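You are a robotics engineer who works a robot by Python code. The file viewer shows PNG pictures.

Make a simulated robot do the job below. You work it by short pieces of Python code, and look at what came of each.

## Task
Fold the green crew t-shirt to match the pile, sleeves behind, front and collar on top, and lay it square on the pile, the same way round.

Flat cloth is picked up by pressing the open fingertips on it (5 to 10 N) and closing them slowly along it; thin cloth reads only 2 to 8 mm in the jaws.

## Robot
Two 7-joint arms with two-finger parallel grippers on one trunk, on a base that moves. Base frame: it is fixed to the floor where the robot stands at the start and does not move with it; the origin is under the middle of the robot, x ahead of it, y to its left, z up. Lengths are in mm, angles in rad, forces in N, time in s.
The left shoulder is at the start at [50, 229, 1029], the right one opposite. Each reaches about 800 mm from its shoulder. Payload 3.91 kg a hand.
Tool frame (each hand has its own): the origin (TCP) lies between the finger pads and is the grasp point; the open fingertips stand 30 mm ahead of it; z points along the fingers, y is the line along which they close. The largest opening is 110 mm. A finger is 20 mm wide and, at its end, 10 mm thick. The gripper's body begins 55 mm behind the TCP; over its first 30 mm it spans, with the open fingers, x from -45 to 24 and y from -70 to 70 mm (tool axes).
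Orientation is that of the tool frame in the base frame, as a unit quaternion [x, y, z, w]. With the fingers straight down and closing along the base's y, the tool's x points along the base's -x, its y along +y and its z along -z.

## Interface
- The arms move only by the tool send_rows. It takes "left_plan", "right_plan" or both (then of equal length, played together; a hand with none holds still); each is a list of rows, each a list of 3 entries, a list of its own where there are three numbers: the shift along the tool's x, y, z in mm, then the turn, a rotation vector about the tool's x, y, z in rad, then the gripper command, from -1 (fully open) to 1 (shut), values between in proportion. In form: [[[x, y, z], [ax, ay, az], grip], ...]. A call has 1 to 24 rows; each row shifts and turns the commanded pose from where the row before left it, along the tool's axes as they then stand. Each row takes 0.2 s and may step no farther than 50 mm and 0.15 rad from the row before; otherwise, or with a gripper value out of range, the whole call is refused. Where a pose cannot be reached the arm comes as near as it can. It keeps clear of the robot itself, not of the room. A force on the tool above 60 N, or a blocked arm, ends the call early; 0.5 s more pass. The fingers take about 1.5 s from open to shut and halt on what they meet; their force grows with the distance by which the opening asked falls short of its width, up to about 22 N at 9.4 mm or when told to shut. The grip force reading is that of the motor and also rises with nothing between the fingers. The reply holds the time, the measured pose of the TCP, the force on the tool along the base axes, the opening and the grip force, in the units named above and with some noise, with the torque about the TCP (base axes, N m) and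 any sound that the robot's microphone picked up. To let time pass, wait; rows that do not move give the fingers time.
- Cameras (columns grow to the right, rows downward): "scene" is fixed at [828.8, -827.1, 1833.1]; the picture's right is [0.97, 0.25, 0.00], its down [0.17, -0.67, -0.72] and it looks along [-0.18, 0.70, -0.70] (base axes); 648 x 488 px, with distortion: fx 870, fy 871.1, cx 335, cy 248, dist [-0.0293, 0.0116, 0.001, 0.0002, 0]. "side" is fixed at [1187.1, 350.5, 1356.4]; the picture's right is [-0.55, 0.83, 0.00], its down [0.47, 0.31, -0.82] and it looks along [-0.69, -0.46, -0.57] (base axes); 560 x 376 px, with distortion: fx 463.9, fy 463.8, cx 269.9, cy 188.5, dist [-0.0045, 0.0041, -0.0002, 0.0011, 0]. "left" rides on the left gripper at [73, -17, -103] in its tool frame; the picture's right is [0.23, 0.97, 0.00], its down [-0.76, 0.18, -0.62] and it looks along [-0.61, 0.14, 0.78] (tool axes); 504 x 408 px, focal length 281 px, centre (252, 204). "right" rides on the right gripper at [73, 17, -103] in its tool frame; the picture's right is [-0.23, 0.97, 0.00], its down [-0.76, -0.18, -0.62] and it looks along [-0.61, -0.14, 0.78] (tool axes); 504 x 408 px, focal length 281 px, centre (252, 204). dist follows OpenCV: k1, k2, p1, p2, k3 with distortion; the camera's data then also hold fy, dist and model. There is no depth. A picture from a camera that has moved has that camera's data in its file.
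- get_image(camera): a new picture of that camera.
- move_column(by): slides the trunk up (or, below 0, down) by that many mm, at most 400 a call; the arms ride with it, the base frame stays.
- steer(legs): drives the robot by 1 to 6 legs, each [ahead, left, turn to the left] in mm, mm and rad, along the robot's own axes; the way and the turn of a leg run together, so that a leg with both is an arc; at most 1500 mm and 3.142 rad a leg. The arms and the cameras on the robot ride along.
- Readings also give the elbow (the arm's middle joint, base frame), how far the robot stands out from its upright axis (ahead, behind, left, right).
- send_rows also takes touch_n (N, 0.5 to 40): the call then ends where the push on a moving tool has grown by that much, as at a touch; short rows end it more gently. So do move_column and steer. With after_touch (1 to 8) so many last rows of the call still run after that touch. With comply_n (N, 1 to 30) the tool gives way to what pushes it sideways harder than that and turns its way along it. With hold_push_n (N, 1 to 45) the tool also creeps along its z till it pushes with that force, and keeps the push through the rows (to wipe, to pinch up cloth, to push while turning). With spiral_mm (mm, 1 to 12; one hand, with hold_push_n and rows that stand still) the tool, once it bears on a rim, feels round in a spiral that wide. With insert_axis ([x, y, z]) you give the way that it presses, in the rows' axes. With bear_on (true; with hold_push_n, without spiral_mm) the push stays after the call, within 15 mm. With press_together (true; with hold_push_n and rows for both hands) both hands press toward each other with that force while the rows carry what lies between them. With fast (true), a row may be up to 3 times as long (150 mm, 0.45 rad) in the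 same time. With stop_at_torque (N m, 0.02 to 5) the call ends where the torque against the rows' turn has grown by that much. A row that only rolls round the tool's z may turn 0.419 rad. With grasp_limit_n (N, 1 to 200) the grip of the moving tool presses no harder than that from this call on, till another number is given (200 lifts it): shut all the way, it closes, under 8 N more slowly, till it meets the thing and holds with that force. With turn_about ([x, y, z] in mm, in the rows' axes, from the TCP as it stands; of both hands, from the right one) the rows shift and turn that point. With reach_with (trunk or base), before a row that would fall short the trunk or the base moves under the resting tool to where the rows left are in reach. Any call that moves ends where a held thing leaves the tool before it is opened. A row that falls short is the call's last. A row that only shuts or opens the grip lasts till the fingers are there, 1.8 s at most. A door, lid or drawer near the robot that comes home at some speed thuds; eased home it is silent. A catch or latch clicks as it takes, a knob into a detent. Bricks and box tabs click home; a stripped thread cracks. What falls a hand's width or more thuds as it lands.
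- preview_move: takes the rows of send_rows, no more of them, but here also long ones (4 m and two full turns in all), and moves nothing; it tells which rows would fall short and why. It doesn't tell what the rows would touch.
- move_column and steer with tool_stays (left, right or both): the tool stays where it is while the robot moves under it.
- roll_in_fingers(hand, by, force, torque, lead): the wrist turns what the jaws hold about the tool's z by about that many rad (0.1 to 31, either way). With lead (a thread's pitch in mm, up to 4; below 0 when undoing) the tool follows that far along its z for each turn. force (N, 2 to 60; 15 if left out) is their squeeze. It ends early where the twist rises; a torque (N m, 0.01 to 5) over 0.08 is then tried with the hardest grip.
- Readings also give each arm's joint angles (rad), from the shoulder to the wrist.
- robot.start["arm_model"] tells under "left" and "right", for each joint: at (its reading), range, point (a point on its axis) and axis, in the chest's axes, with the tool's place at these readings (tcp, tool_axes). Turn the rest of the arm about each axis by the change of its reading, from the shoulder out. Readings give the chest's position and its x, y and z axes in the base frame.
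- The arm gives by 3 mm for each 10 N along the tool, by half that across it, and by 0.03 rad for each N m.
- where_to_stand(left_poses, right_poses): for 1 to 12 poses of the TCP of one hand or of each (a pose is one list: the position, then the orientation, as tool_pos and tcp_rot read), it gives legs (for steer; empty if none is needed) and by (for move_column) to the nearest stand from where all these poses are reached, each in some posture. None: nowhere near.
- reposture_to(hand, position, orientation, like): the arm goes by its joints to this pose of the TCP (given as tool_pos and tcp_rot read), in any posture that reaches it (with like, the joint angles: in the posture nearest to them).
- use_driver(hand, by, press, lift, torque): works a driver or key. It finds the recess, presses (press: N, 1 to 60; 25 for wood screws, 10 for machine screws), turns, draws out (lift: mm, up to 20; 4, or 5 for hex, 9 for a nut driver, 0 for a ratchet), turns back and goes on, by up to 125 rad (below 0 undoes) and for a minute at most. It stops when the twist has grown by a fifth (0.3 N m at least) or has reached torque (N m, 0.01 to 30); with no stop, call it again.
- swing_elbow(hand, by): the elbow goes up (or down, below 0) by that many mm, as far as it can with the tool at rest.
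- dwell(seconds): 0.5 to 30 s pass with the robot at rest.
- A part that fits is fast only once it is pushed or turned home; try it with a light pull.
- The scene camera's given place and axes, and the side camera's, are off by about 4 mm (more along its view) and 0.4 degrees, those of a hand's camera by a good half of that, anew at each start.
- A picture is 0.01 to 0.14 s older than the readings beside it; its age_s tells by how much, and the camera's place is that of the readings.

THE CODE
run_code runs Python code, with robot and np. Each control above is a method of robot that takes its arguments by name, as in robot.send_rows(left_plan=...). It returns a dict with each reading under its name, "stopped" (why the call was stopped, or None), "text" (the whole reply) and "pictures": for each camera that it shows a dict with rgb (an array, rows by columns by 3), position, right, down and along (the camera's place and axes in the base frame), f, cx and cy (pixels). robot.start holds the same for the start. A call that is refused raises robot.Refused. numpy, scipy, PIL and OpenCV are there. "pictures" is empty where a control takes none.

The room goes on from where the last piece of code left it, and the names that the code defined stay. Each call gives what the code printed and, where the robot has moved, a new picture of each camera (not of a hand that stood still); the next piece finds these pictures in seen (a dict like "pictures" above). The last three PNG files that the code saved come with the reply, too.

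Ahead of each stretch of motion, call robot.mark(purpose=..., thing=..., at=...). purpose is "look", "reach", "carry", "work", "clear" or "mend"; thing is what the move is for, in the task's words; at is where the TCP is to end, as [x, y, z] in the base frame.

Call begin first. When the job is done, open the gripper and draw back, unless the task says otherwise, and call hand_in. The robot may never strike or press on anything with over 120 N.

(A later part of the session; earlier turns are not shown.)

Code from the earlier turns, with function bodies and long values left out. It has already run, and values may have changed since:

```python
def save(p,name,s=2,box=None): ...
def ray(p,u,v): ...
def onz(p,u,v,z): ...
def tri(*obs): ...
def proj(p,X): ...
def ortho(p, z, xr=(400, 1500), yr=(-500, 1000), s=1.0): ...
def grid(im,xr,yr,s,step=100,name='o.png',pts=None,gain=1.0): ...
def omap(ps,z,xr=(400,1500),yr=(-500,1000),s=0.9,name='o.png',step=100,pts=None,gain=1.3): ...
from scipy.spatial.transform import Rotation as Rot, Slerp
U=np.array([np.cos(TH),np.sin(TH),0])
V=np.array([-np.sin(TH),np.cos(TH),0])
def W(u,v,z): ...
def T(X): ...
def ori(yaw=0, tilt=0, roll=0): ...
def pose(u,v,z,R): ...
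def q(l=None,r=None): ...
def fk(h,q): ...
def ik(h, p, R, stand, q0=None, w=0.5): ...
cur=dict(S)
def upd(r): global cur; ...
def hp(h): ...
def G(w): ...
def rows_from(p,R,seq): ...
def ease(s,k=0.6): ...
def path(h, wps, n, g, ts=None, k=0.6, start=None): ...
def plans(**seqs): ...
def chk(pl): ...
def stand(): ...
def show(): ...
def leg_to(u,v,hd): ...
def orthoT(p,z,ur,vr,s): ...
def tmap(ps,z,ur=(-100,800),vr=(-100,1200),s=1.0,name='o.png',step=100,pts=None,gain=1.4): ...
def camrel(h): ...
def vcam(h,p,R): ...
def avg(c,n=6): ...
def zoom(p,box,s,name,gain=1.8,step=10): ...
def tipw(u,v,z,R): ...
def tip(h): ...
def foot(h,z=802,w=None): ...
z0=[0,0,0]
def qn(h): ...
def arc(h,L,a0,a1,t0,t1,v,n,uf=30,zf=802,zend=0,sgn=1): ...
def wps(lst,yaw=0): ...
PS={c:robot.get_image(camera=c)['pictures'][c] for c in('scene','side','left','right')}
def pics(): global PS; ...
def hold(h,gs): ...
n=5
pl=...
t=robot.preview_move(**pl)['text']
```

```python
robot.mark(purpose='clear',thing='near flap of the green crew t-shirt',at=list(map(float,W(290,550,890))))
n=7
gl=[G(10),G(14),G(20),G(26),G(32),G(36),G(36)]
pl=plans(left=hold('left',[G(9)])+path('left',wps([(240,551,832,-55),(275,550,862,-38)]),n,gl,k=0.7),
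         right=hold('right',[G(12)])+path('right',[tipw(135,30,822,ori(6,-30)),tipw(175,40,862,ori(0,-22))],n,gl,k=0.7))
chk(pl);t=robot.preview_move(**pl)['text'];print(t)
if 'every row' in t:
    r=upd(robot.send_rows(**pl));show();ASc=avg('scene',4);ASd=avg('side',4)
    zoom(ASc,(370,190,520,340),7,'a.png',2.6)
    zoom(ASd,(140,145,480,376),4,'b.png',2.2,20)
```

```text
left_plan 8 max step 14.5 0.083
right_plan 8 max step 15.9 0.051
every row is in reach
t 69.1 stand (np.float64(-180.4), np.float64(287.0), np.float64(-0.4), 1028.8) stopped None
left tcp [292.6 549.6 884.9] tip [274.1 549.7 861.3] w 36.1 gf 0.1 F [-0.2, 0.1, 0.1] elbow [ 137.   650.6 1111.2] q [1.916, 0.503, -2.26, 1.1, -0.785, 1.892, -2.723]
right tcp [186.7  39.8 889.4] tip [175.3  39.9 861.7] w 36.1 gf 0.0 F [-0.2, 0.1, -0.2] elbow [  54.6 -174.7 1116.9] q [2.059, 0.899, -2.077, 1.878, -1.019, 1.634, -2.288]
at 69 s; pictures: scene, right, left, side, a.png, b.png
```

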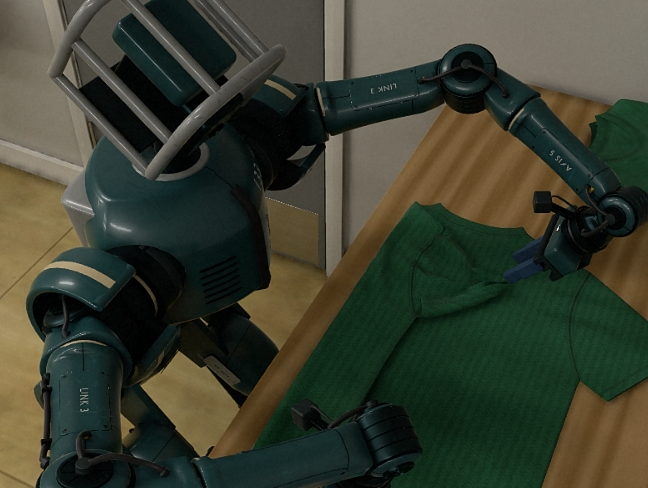

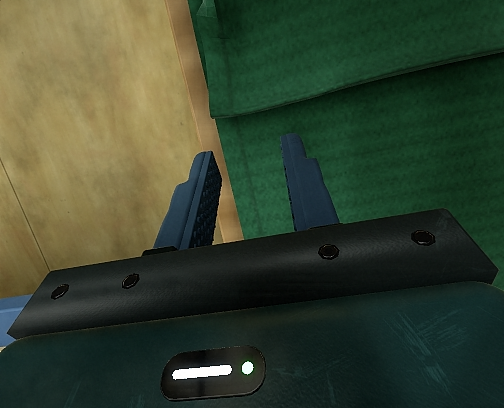

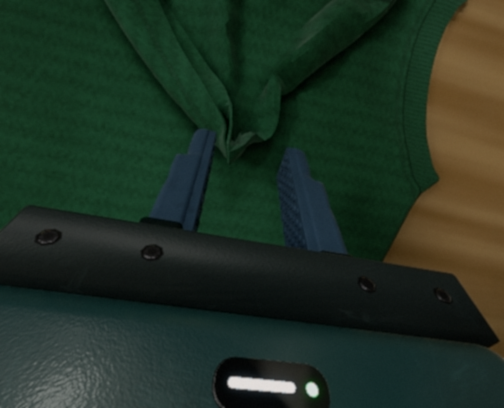

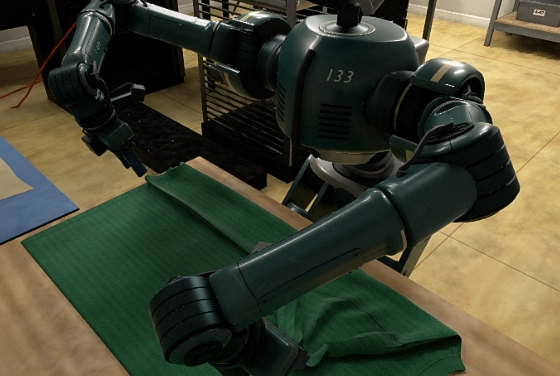

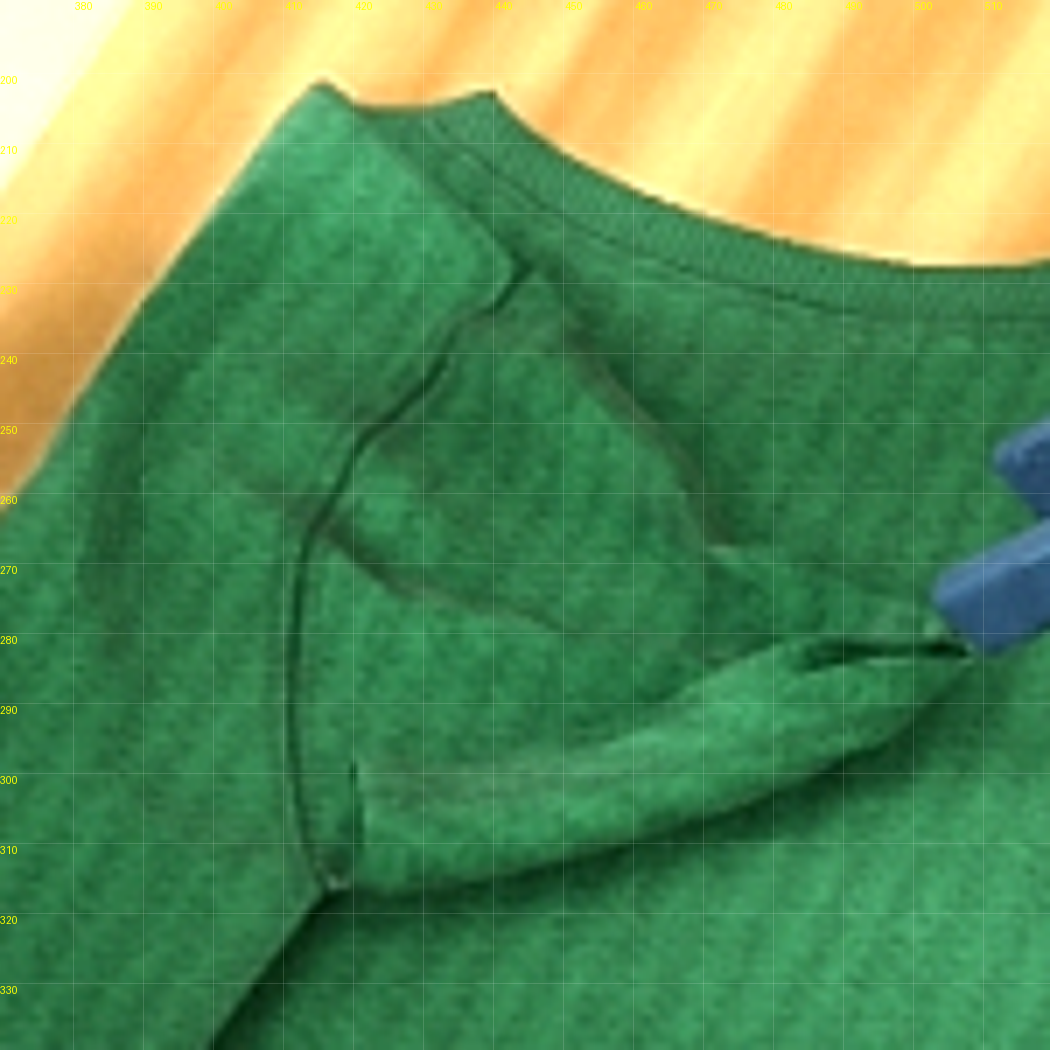

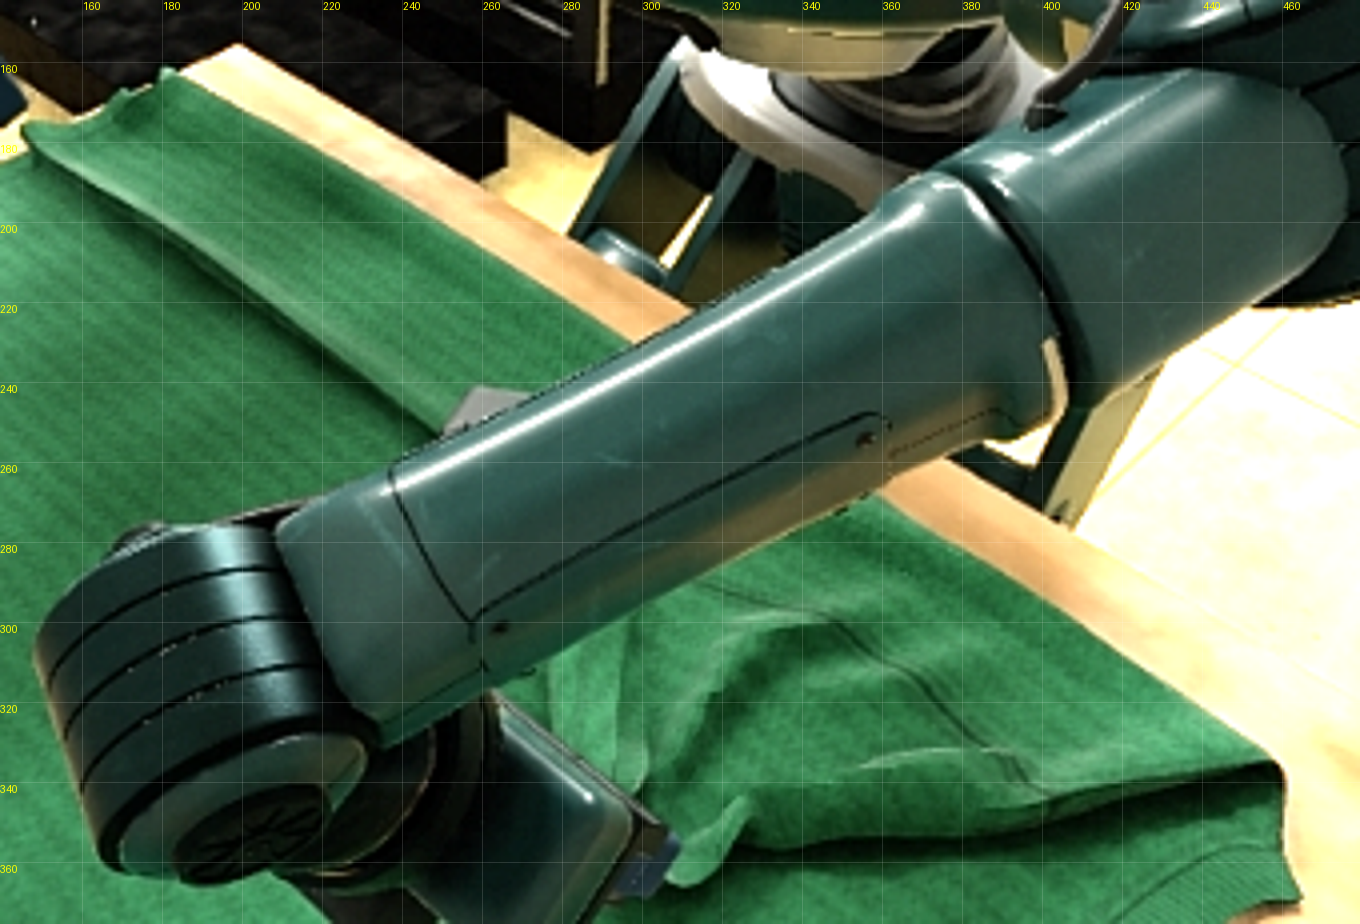

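```python
def oriU(h,tilt=0,yaw=None):
    # jaws close along u; tilt>0: fingers point away from the robot
    y=(90 if h=='left' else -90) if yaw is None else yaw
    return Rot.from_rotvec(-np.radians(tilt)*V)*ori(y,0)
print(oriU('left',30).apply([0,0,1])@U)
print('waist front',[T(onz(ASd,*a,765)) for a in((325,178),(345,187),(370,194))])
for st in((-160,295,-7,1029),(-150,295,-7,1029),(-160,295,-10,1029)):
    for h,u,v in(('left',514,545),('left',505,545),('right',393,35)):
        q0,e,pts=ik(h,*tipw(u,v,801,oriU(h)),st,qn(h)+np.array([0,0,0,0,0,0,1.57]));print(st,h,u,q0.round(2),round(e,1),pts[3])
for cz in(1029,1180,1270):
  for h,u,v,z,tl in(('left',314,545,985,20),('left',200,545,920,30),('left',142,545,825,40),('left',142,545,825,25),('right',314,35,865,20),('right',265,35,818,45)):
    q0,e,pts=ik(h,*tipw(u,v,z,oriU(h,tl)),(-160,295,-7,cz),qn(h)+np.array([0,0,0,0,0,0,1.57]));print(cz,h,u,tl,q0.round(2),round(e,1),pts[3])
```

```text
0.5
waist front [array([-178.4,  238.8,  765. ]), array([-181.3,  294.6,  765. ]), array([-198.1,  350.7,  765. ])]
(-160, 295, -7, 1029) left 514 [ 1.74  0.39 -2.27  0.56 -0.94  1.39 -1.39] 0.0 [ 218.9  582.4 1064.7]
(-160, 295, -7, 1029) left 505 [ 1.77  0.44 -2.27  0.68 -0.96  1.35 -1.34] 0.0 [ 213.9  597.5 1074.5]
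(-160, 295, -7, 1029) right 393 [ 1.81  0.44 -2.05  1.16 -1.22  1.33 -1.07] 0.0 [ 127.2  -88.9 1087. ]
(-150, 295, -7, 1029) left 514 [ 1.78  0.44 -2.27  0.69 -0.97  1.35 -1.33] 0.0 [ 223.3  599.  1075.4]
(-150, 295, -7, 1029) left 505 [ 1.81  0.48 -2.27  0.79 -0.99  1.33 -1.29] 0.0 [ 218.3  611.3 1082.8]
(-150, 295, -7, 1029) right 393 [ 1.82  0.47 -2.05  1.23 -1.23  1.32 -1.04] 0.0 [ 131.8  -96.9 1089.8]
(-160, 295, -10, 1029) left 514 [ 1.79  0.5  -2.29  0.71 -0.97  1.35 -1.33] 0.0 [ 223.5  598.8 1076.4]
(-160, 295, -10, 1029) left 505 [ 1.82  0.54 -2.29  0.8  -1.    1.33 -1.29] 0.0 [ 218.4  610.8 1083.4]
(-160, 295, -10, 1029) right 393 [ 1.78  0.35 -2.03  1.08 -1.2   1.34 -1.11] 0.0 [ 121.8  -78.6 1083.3]
1029 left 314 20 [ 2.41  1.14 -2.    2.01 -1.41  1.54 -0.63] 0.0 [  54.6  775.1 1132.3]
1029 left 200 30 [ 2.18  1.46 -1.73  2.48 -1.55  1.6  -0.44] 30.7 [5.0000e-01 8.1420e+02 1.0573e+03]
1029 left 142 40 [ 1.48  1.79 -1.55  2.48 -1.75  1.09 -0.8 ] 112.0 [ -93.7  826.6 1033.7]
1029 left 142 25 [ 1.71  1.55 -1.65  2.48 -1.66  1.46 -0.52] 74.4 [ -17.8  820.  1031. ]
1029 right 314 20 [ 2.04  0.84 -2.02  1.93 -1.6   1.17 -0.61] 0.0 [  34.2 -179.5 1121.8]
1029 right 265 45 [ 1.74  1.12 -1.99  2.41 -2.53  1.13 -0.11] 0.0 [ -21.3 -225.7 1046.5]
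1180 left 314 20 [ 2.09  1.22 -2.12  2.16 -1.77  1.25 -0.49] 0.0 [  63.1  785.7 1231.8]
1180 left 200 30 [ 1.41  1.49 -1.72  2.48 -2.22  1.21 -0.33] 39.2 [-3.0000e-01  8.1560e+02  1.1694e+03]
1180 left 142 40 [-0.71 -0.37  0.39  2.48 -2.8   1.03 -2.07] 27.7 [-271.   433.2  947.5]
1180 left 142 25 [ 0.94  1.44 -1.8   2.48 -2.78  1.09 -0.04] 28.1 [3.0000e-01 8.1300e+02 1.1408e+03]
1180 right 314 20 [ 1.7   0.79 -2.09  1.88 -1.96  0.95 -0.45] 0.0 [  64.  -173.4 1199.8]
1180 right 265 45 [ 0.21  0.88 -0.71  2.14 -2.83  1.08 -0.73] 18.0 [-107.9 -174.5  980.4]
1270 left 314 20 [ 1.84  1.18 -2.17  2.13 -2.01  1.07 -0.38] 0.0 [  81.   779.2 1294.9]
1270 left 200 30 [ 1.21  1.4  -1.99  2.48 -2.83  1.13  0.03] 0.1 [  18.3  808.2 1237. ]
1270 left 142 40 [-0.73 -0.37  0.36  2.28 -2.83  0.85 -2.09] 0.0 [-275.2  434.9 1040.3]
1270 left 142 25 [-0.68  0.56  0.01  2.31 -2.83  1.17 -1.08] 18.8 [-210.1  697.8 1052.6]
1270 right 314 20 [ 1.47  0.72 -2.1   1.73 -2.15  0.84 -0.38] 0.0 [  78.  -158.8 1235.9]
1270 right 265 45 [-0.18 -0.37  0.35  1.89 -2.83  0.92 -2.35] 18.0 [-159.7  171.2  980.1]
at 69 s; pictures: none, as the robot has not moved
```

```python
robot.mark(purpose='reach',thing='far sleeve and hem corner of the green crew t-shirt',at=list(map(float,W(510,545,850))))
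r=upd(robot.steer(legs=[leg_to(-155,295,-8)]));show()
n=16
pl=plans(left=path('left',[tipw(410,535,880,ori(40,-10)),tipw(505,543,835,oriU('left'))],n,G(38),k=0.4),
         right=path('right',[tipw(290,25,875,ori(-48,-8)),tipw(392,38,835,oriU('right'))],n,G(38),k=0.4))
chk(pl);t=robot.preview_move(**pl)['text'];print(t)
if 'every row' in t:
    r=upd(robot.send_rows(**pl));show()
    tmap([robot.get_image(camera='left')['pictures']['left']],802,ur=(380,620),vr=(400,680),s=4,name='a.png',step=20,pts=foot('left'),gain=2)
    tmap([robot.get_image(camera='right')['pictures']['right']],802,ur=(300,480),vr=(-30,150),s=5,name='b.png',step=20,pts=foot('right'),gain=1.6)
```

```text
t 70.2 stand (np.float64(-155.8), np.float64(294.6), np.float64(-7.6), 1029.0) stopped None
left tcp [348.6 494.7 885.5] tip [330.2 497.1 861.9] w 36.1 gf 0.0 F [-0.2, 0.3, 0.0] elbow [ 207.7  613.3 1111.1] q [1.913, 0.499, -2.26, 1.093, -0.784, 1.897, -2.726]
right tcp [177.3   2.6 889.7] tip [166.    4.1 862. ] w 36.1 gf 0.2 F [-0.3, 0.1, -0.2] elbow [  19.6 -193.8 1117.1] q [2.059, 0.901, -2.077, 1.88, -1.019, 1.634, -2.288]
left_plan 16 max step 13.8 0.146
right_plan 16 max step 16.8 0.116
every row is in reach
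t 73.8 stand (np.float64(-155.8), np.float64(294.6), np.float64(-7.6), 1029.4) stopped None
left tcp [504.6 542.7 865.1] tip [504.7 542.6 835.1] w 39.1 gf 0.1 F [-0.2, 0.2, 0.0] elbow [ 214.2  611.8 1087.9] q [1.82, 0.499, -2.152, 0.757, -1.08, 1.429, -1.285]
right tcp [392.2  37.8 865.4] tip [392.1  37.8 835.4] w 39.1 gf 0.1 F [-0.1, 0.0, 0.0] elbow [ 124.7  -79.7 1126. ] q [1.946, 0.396, -2.194, 1.18, -1.054, 1.304, -1.107]
at 74 s; pictures: scene, right, left, side, a.png, b.png
```

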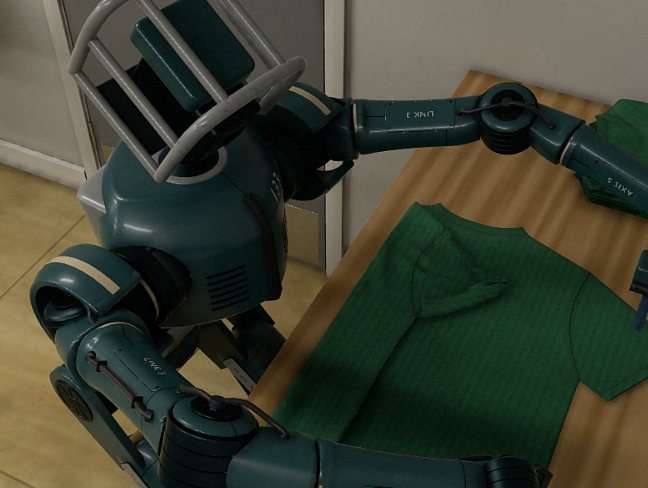

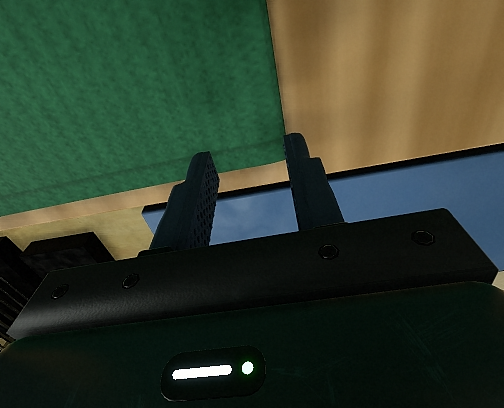

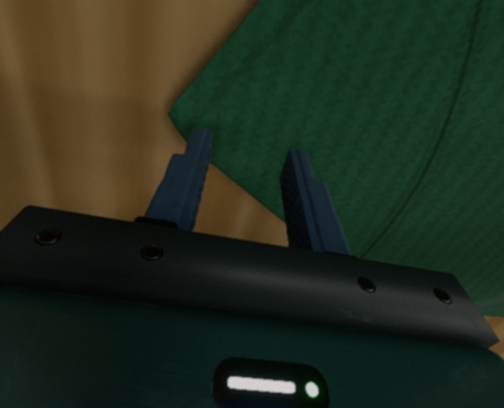

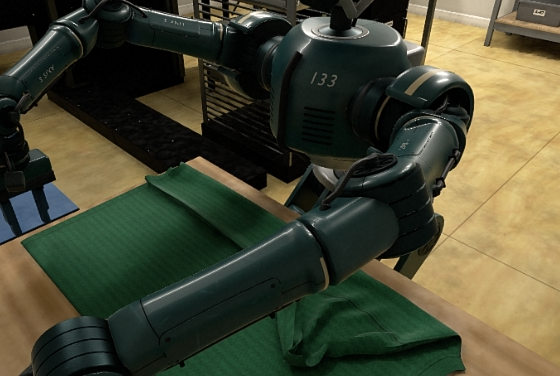

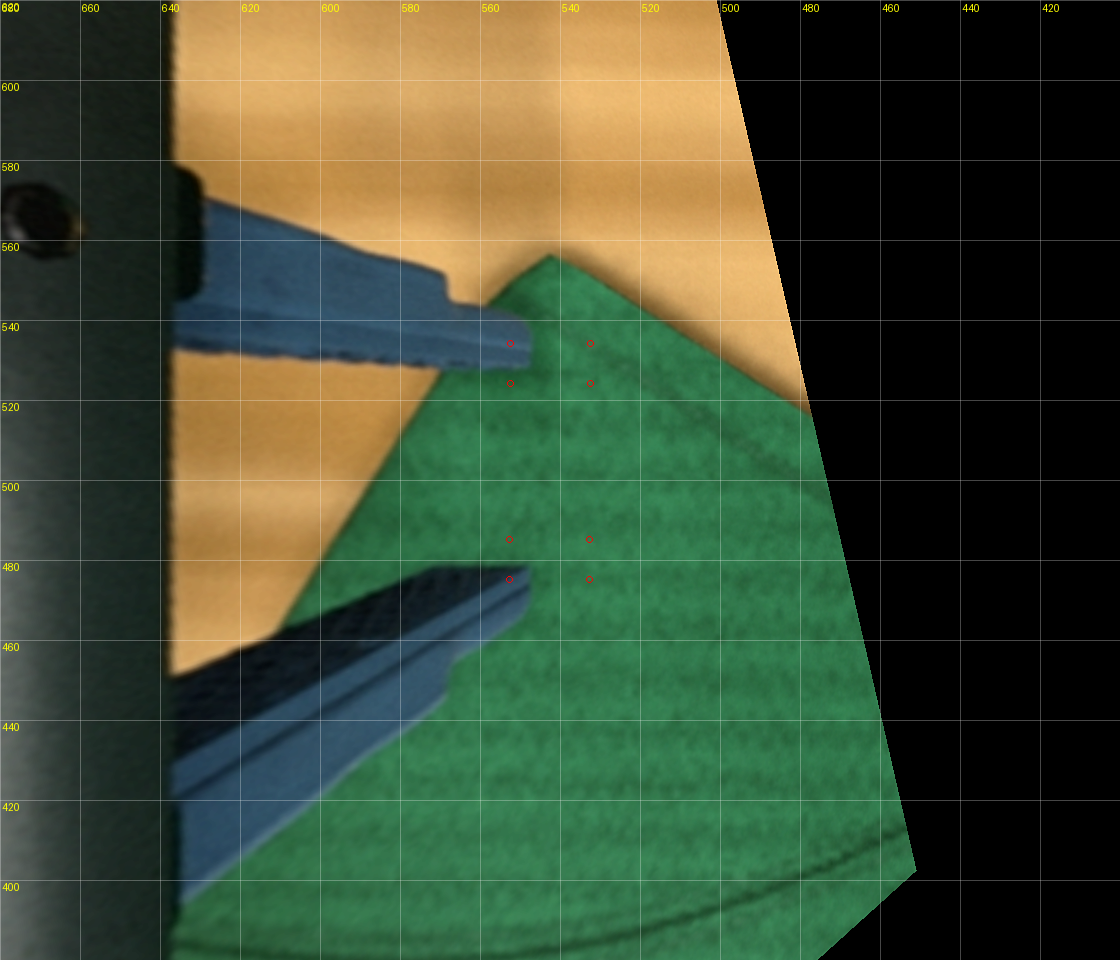

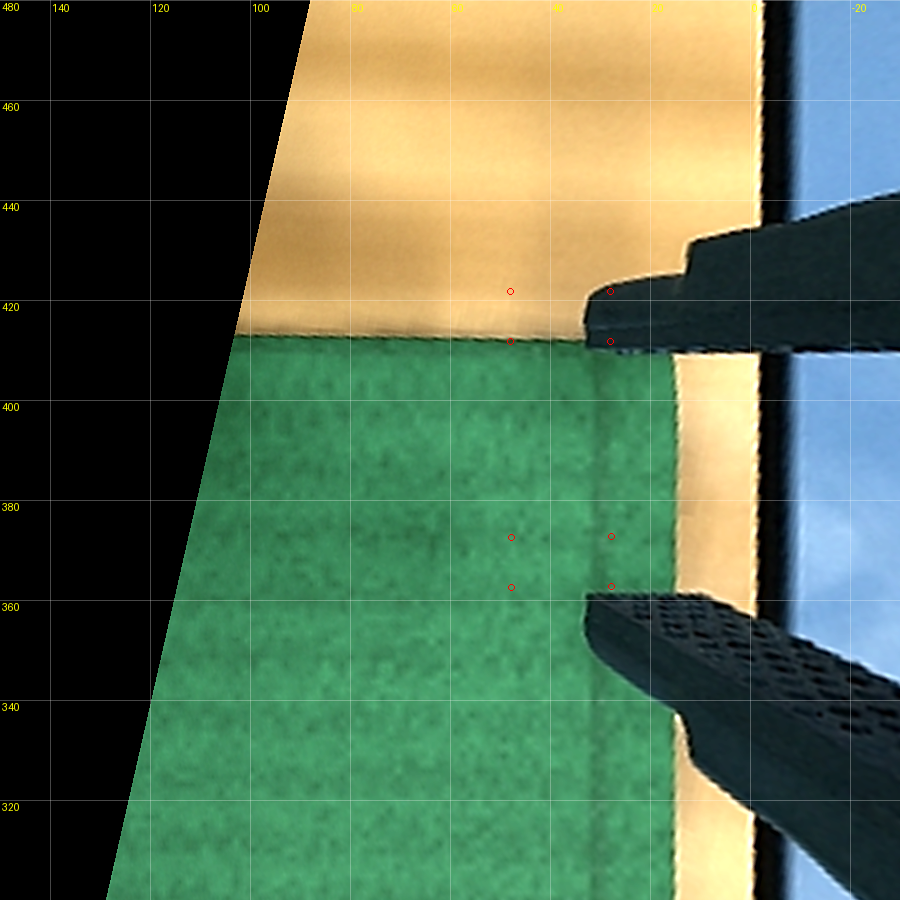

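```python
robot.mark(purpose='reach',thing='far sleeve and hem corner of the green crew t-shirt',at=list(map(float,W(516,541,832))))
n=4
sl=path('left',[tipw(516,541,809,oriU('left'))],n,G(38),k=0.7)
sr=path('right',[tipw(382,32,806,oriU('right'))],n,G(38),k=0.7)
pl=plans(left=sl,right=sr)
chk(pl);t=robot.preview_move(**pl)['text'];print(t)
if 'every row' in t:
    r=upd(robot.send_rows(**pl));show()
    rows=[[z0,z0,G(38)]]*6
    r=upd(robot.send_rows(left_plan=rows,right_plan=rows,hold_push_n=7));show()
    for h in('left','right'):print(h,[round(float(x),2) for x in (hp(h)[1].apply([0,1,0])@U,hp(h)[1].apply([0,1,0])[2])],cur[h+'_torque'])
```

```text
left_plan 4 max step 9.2 0.001
right_plan 4 max step 10.2 0.002
every row is in reach
t 75.0 stand (np.float64(-155.8), np.float64(294.6), np.float64(-7.6), 1029.4) stopped None
left tcp [516.3 540.7 839.1] tip [516.2 540.8 809.1] w 39.1 gf 0.1 F [-0.3, -0.1, 0.0] elbow [ 222.9  592.1 1066. ] q [1.737, 0.436, -2.14, 0.623, -1.077, 1.421, -1.333]
right tcp [381.6  32.6 835.7] tip [381.5  32.6 805.7] w 39.1 gf 0.0 F [0.1, 0.2, 0.2] elbow [ 122.3  -89.  1115.9] q [1.916, 0.431, -2.213, 1.25, -1.093, 1.237, -1.068]
t 76.4 stand (np.float64(-155.8), np.float64(294.6), np.float64(-7.6), 1029.1) stopped None
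left tcp [516.6 541.1 834.4] tip [516.6 541.2 804.4] w 36.5 gf 0.7 F [-0.2, 0.1, 6.8] elbow [ 224.3  591.2 1063. ] q [1.723, 0.435, -2.136, 0.614, -1.079, 1.41, -1.337]
right tcp [381.9  31.6 830.3] tip [382.   31.7 800.3] w 38.0 gf 0.0 F [0.4, -0.4, 7.0] elbow [ 122.6  -90.1 1112.1] q [1.904, 0.433, -2.213, 1.248, -1.101, 1.222, -1.066]
left [-1.0, -0.0] [0.01, -0.03, 0.01]
right [1.0, 0.0] [-0.02, 0.18, 0.0]
at 76 s; pictures: scene, right, left, side
```

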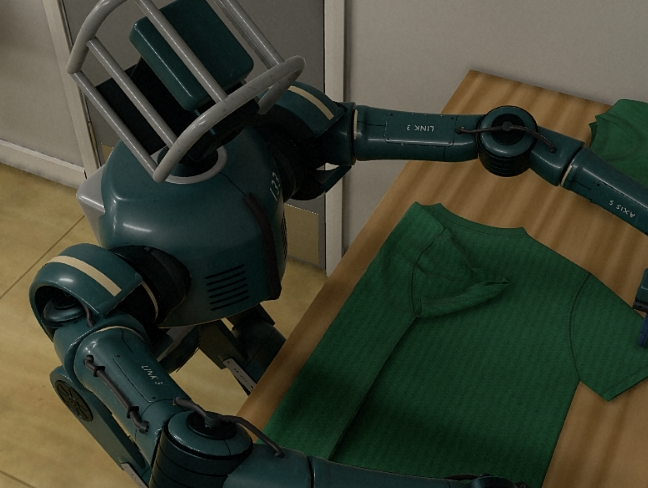

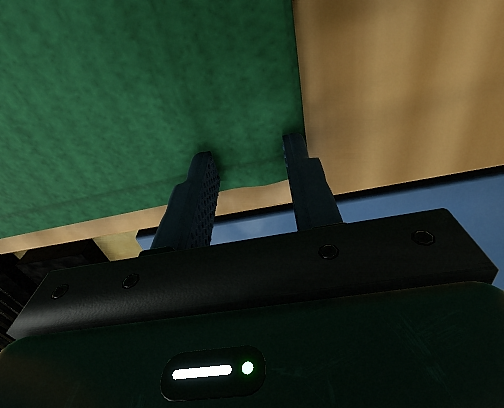

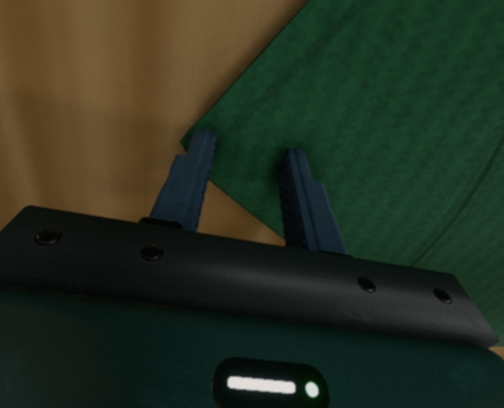

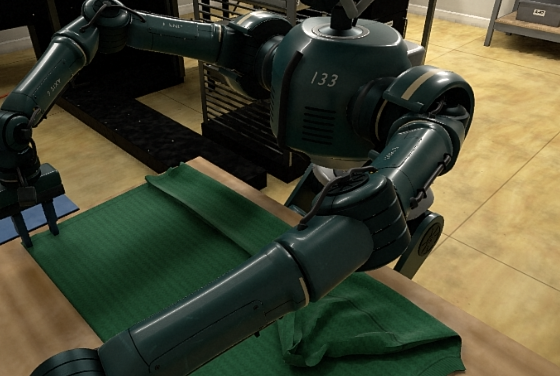

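```python
lr=[[z0,z0,G(37)]]*3;rr=[[z0,[0.014,0,0],G(38)]]+[[z0,z0,G(38)]]*2
r=upd(robot.send_rows(left_plan=lr,right_plan=rr,hold_push_n=7));print(cur['right_torque'],cur['right_ft_force'],cur['left_torque'],cur['left_ft_force'])
if abs(cur['right_torque'][1])<0.13:
    ws=np.linspace(33,0,8)
    lr=[[[0,15/8,0],z0,G(w)] for w in ws]+[[z0,z0,1.0]]*3
    rr=[[[0,-15/8,0],z0,G(w)] for w in ws]+[[z0,z0,1.0]]*3
    r=upd(robot.send_rows(left_plan=lr,right_plan=rr,hold_push_n=7))
show()
```

```text
[-0.03, 0.11, 0.0] [0.1, -0.7, 7.0] [0.01, -0.05, 0.01] [-0.4, -0.3, 6.5]
t 79.7 stand (np.float64(-155.8), np.float64(294.6), np.float64(-7.6), 1029.1) stopped None
left tcp [502.1 541.2 834.2] tip [502.2 541.3 804.2] w 5.3 gf 3.2 F [1.9, 0.3, 7.5] elbow [ 215.6  615.1 1074.9] q [1.773, 0.511, -2.149, 0.792, -1.105, 1.367, -1.255]
right tcp [367.6  32.5 830.1] tip [367.5  32.4 800.1] w 7.2 gf 4.3 F [1.9, 0.1, 6.6] elbow [ 117.1  -97.4 1117.2] q [1.929, 0.463, -2.222, 1.325, -1.114, 1.215, -1.025]
at 80 s; pictures: scene, right, left, side
```

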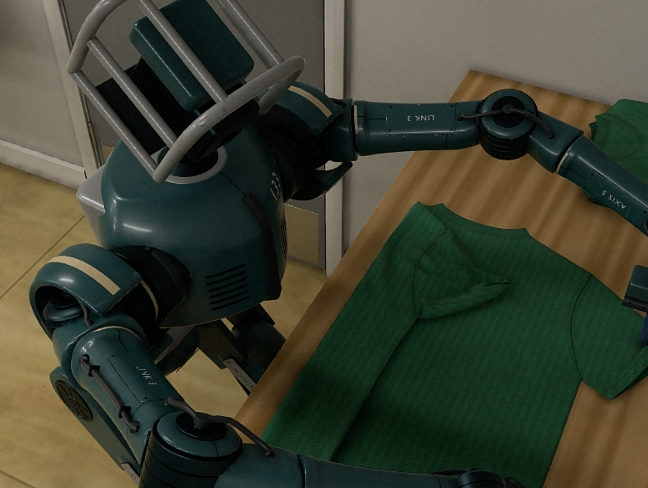

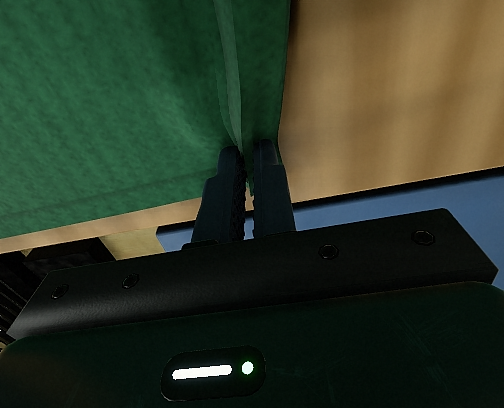

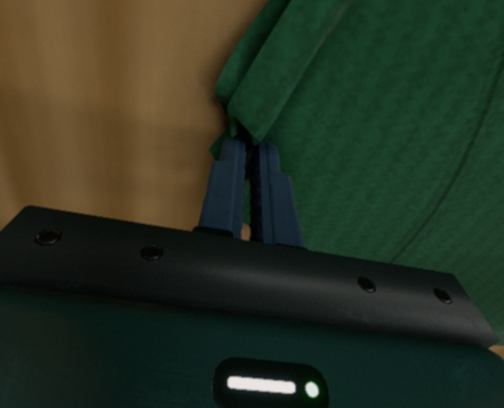

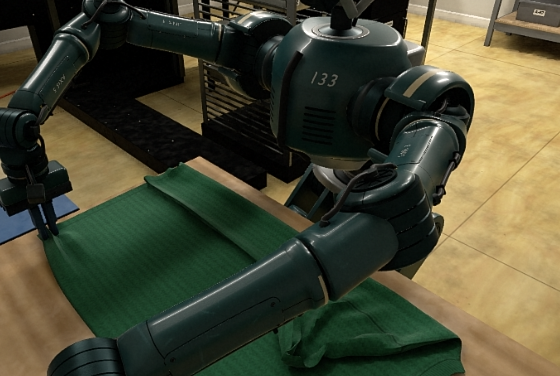

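```python
robot.mark(purpose='work',thing='green crew t-shirt: fold the far side in',at=list(map(float,W(305,541,1003))))
def wU(h,lst): return [tipw(u,v,z,oriU(h,t)) for u,v,z,t in lst]
n=11
pl=plans(left=hold('left',[1.0])+path('left',wU('left',[(488,541,860,4),(425,541,940,11),(318,541,976,20)]),n,1.0,k=0.7),
         right=hold('right',[1.0])+path('right',wU('right',[(363,32,822,4),(343,32,846,11),(309,32,857,20)]),n,1.0,k=0.7))
chk(pl);t=robot.preview_move(**pl)['text'];print(t)
if 'every row' in t:
    r=upd(robot.send_rows(**pl));show();pics()
    zoom(PS['scene'],(400,100,648,488),3,'a.png',2.0,20)
    zoom(PS['side'],(0,130,330,376),4,'b.png',2.0,20)
```

```text
left_plan 12 max step 36.7 0.045
right_plan 12 max step 12.6 0.045
every row is in reach
t 82.5 stand (np.float64(-155.8), np.float64(294.6), np.float64(-7.6), 1029.4) stopped None
left tcp [ 307.4  540.9 1000.8] tip [317.6 541.  972.6] w 5.3 gf 2.3 F [-0.2, -0.1, -0.1] elbow [  58.8  774.  1137. ] q [2.464, 1.138, -2.098, 2.042, -1.415, 1.491, -0.609]
right tcp [298.7  31.8 881.8] tip [308.7  31.9 853.5] w 6.8 gf 2.5 F [0.2, 0.1, 0.0] elbow [  32.5 -175.9 1141.2] q [2.136, 0.808, -2.171, 1.958, -1.557, 1.068, -0.606]
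at 83 s; pictures: scene, right, left, side, a.png, b.png
```

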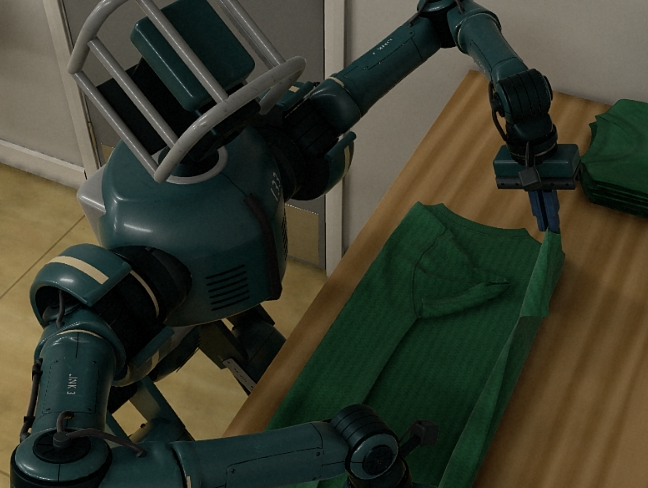

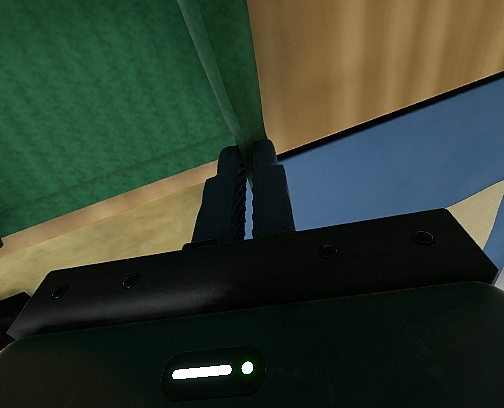

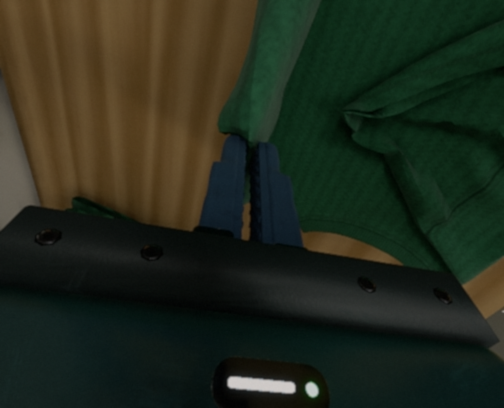

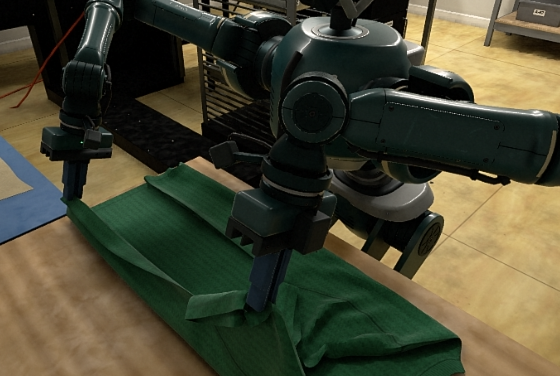

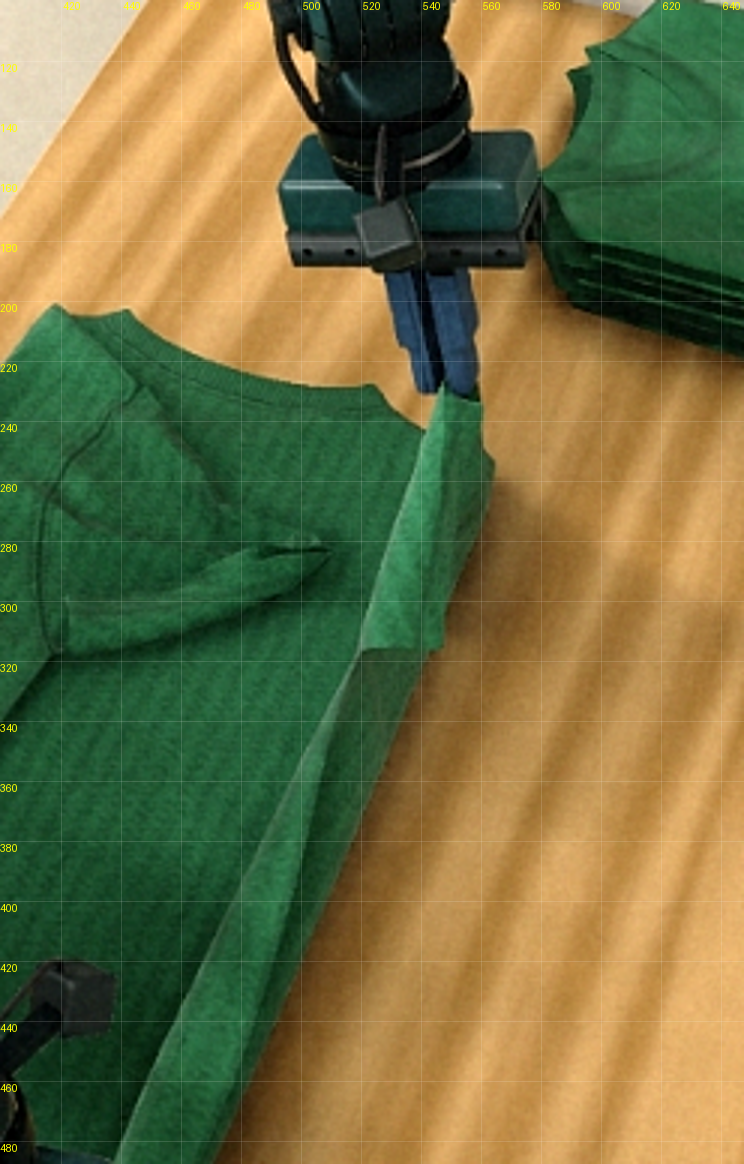

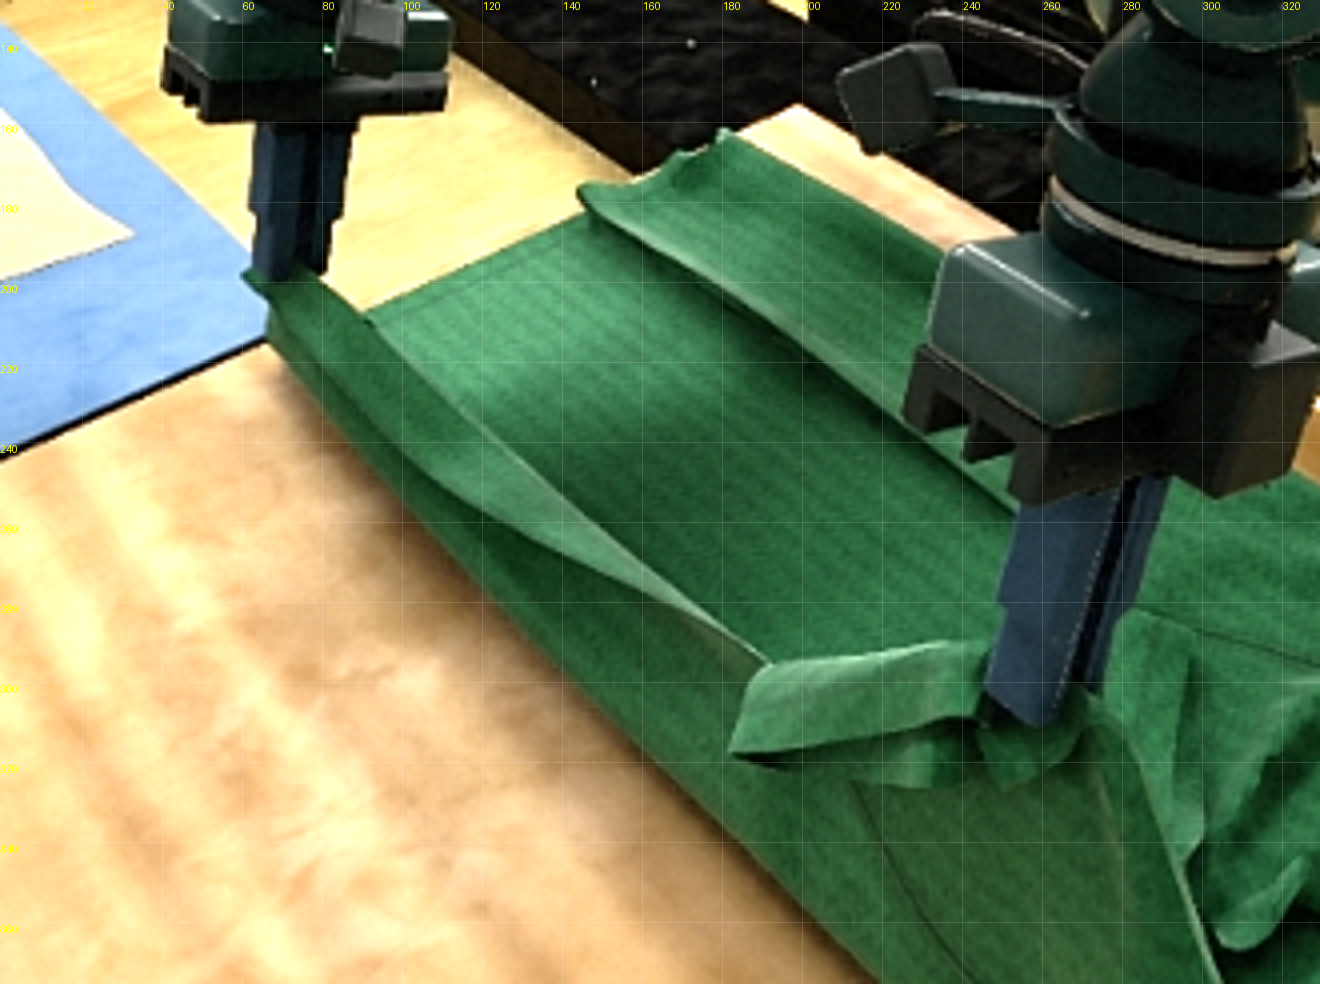

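```python
r=upd(robot.steer(legs=[leg_to(-350,300,0)],tool_stays='both'));show();pics()
tmap([PS['scene']],808,ur=(0,450),vr=(0,800),s=1.6,name='a.png',step=25,gain=2)
tmap([PS['side']],808,ur=(0,450),vr=(-20,780),s=1.6,name='b.png',step=25,gain=1.6)
```

```text
t 88.6 stand (np.float64(-347.6), np.float64(301.9), np.float64(-0.5), 1029.9) stopped None
left tcp [ 310.9  538.6 1000.4] tip [320.9 538.6 972.1] w 5.3 gf 2.4 F [-0.4, 0.1, -0.1] elbow [ -32.7  644.8 1144.9] q [2.011, 0.442, -1.97, 0.923, -1.278, 1.342, -1.14]
right tcp [298.8  30.1 881.1] tip [309.   30.2 852.9] w 6.8 gf 2.7 F [0.1, 0.2, 0.0] elbow [ -40.3  -85.4 1104.9] q [1.89, 0.581, -2.079, 1.145, -1.354, 1.086, -1.056]
at 89 s; pictures: scene, side, a.png, b.png
```

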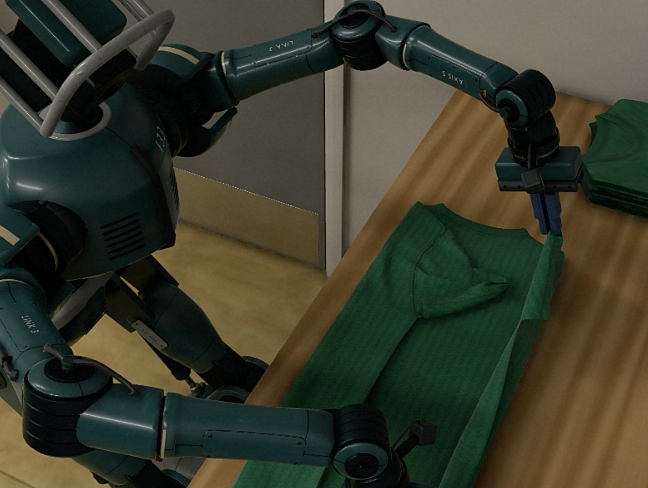

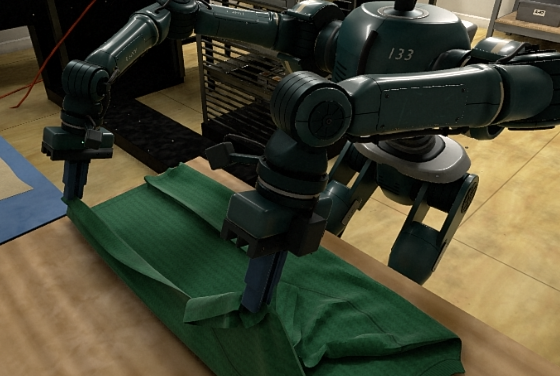

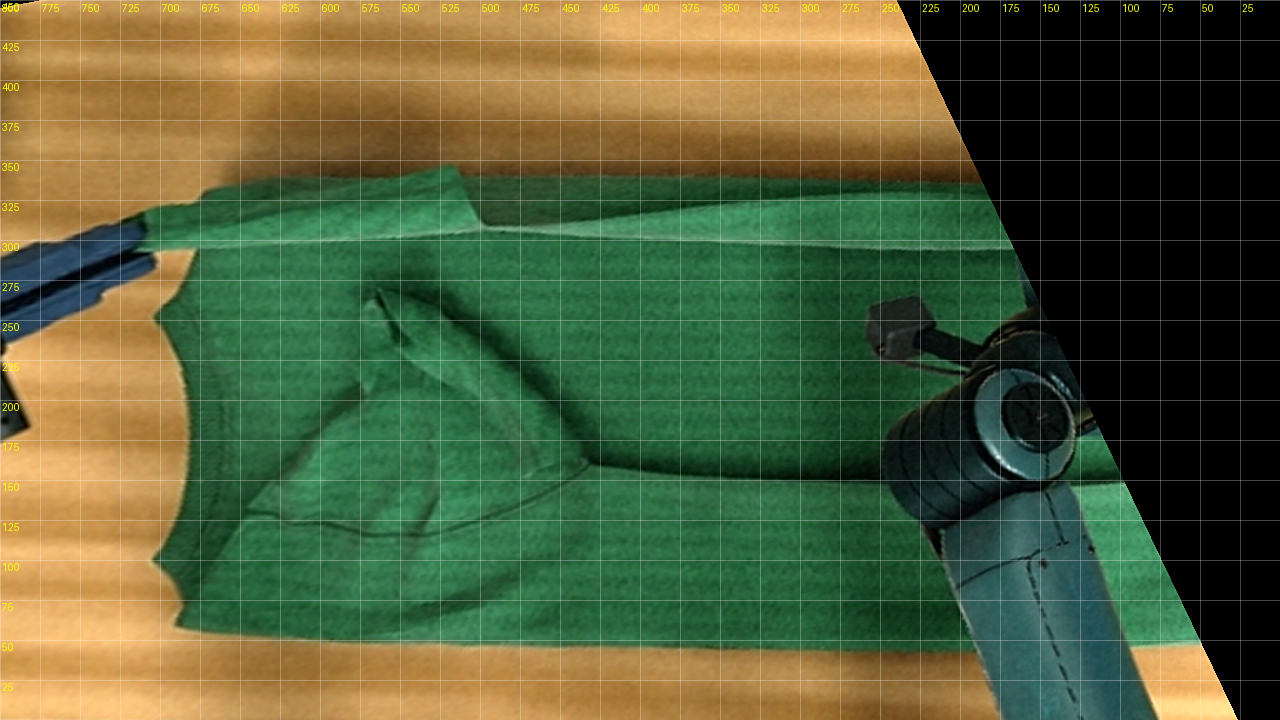

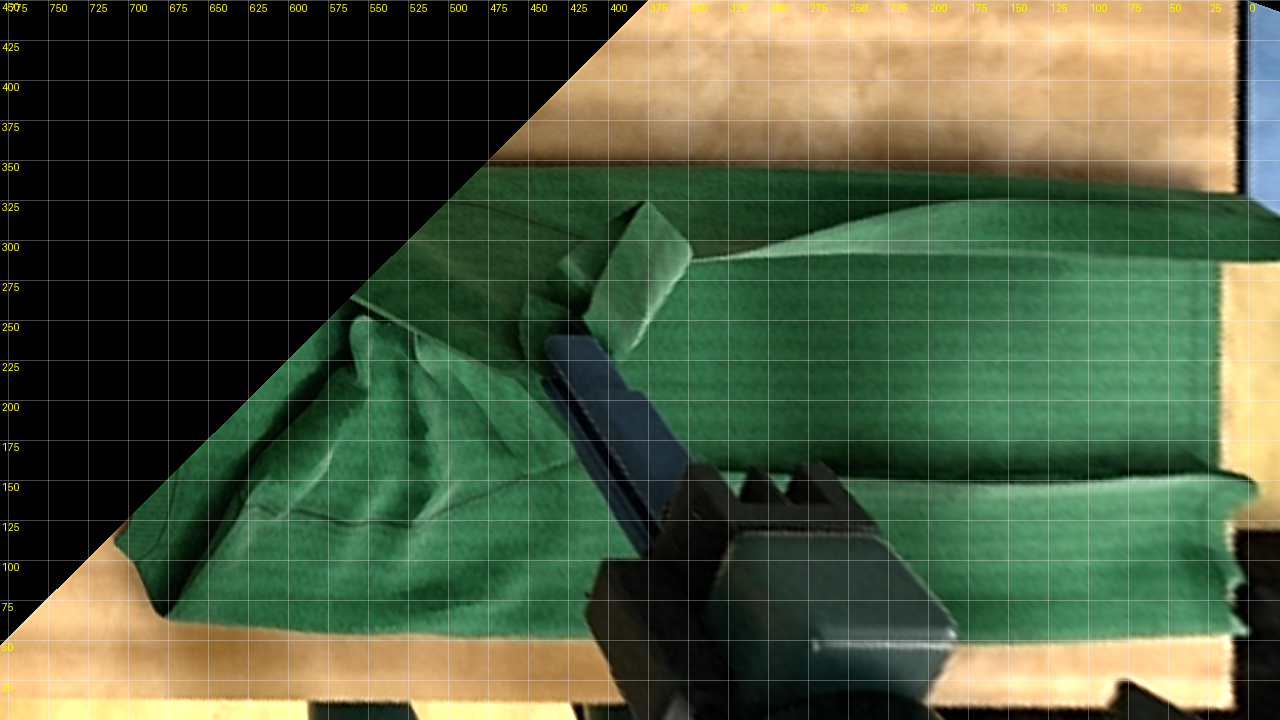

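```python
robot.mark(purpose='work',thing='green crew t-shirt: fold the far side in',at=list(map(float,W(140,541,868))))
n=10
pl=plans(left=path('left',wU('left',[(245,540,955,26),(185,541,900,31),(158,542,842,33)]),n,1.0,k=0.7),
         right=path('right',wU('right',[(293,31,848,25),(279,31,836,29),(270,31,820,30)]),n,1.0,k=0.7))
chk(pl);t=robot.preview_move(**pl)['text'];print(t)
if 'every row' in t:
    r=upd(robot.send_rows(**pl));show();pics()
    tmap([PS['scene']],808,ur=(0,450),vr=(0,800),s=1.6,name='a.png',step=25,gain=2)
    tmap([PS['side']],808,ur=(0,450),vr=(-20,780),s=1.6,name='b.png',step=25,gain=1.6)
```

```text
left_plan 10 max step 33.3 0.039
right_plan 10 max step 7.9 0.029
every row is in reach
t 91.6 stand (np.float64(-347.7), np.float64(302.0), np.float64(-0.5), 1029.8) stopped None
left tcp [141.7 542.  867.3] tip [158.  541.9 842.2] w 4.9 gf 2.6 F [-0.4, -0.2, 0.1] elbow [-128.5  779.7 1105. ] q [2.054, 0.995, -2.154, 2.11, -1.997, 1.045, -0.323]
right tcp [254.7  30.8 845.9] tip [269.7  30.8 819.9] w 6.8 gf 2.0 F [0.4, 0.3, -0.1] elbow [ -75.3 -135.  1098. ] q [1.913, 0.777, -2.136, 1.569, -1.738, 0.883, -0.682]
at 92 s; pictures: scene, right, left, side, a.png, b.png
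```

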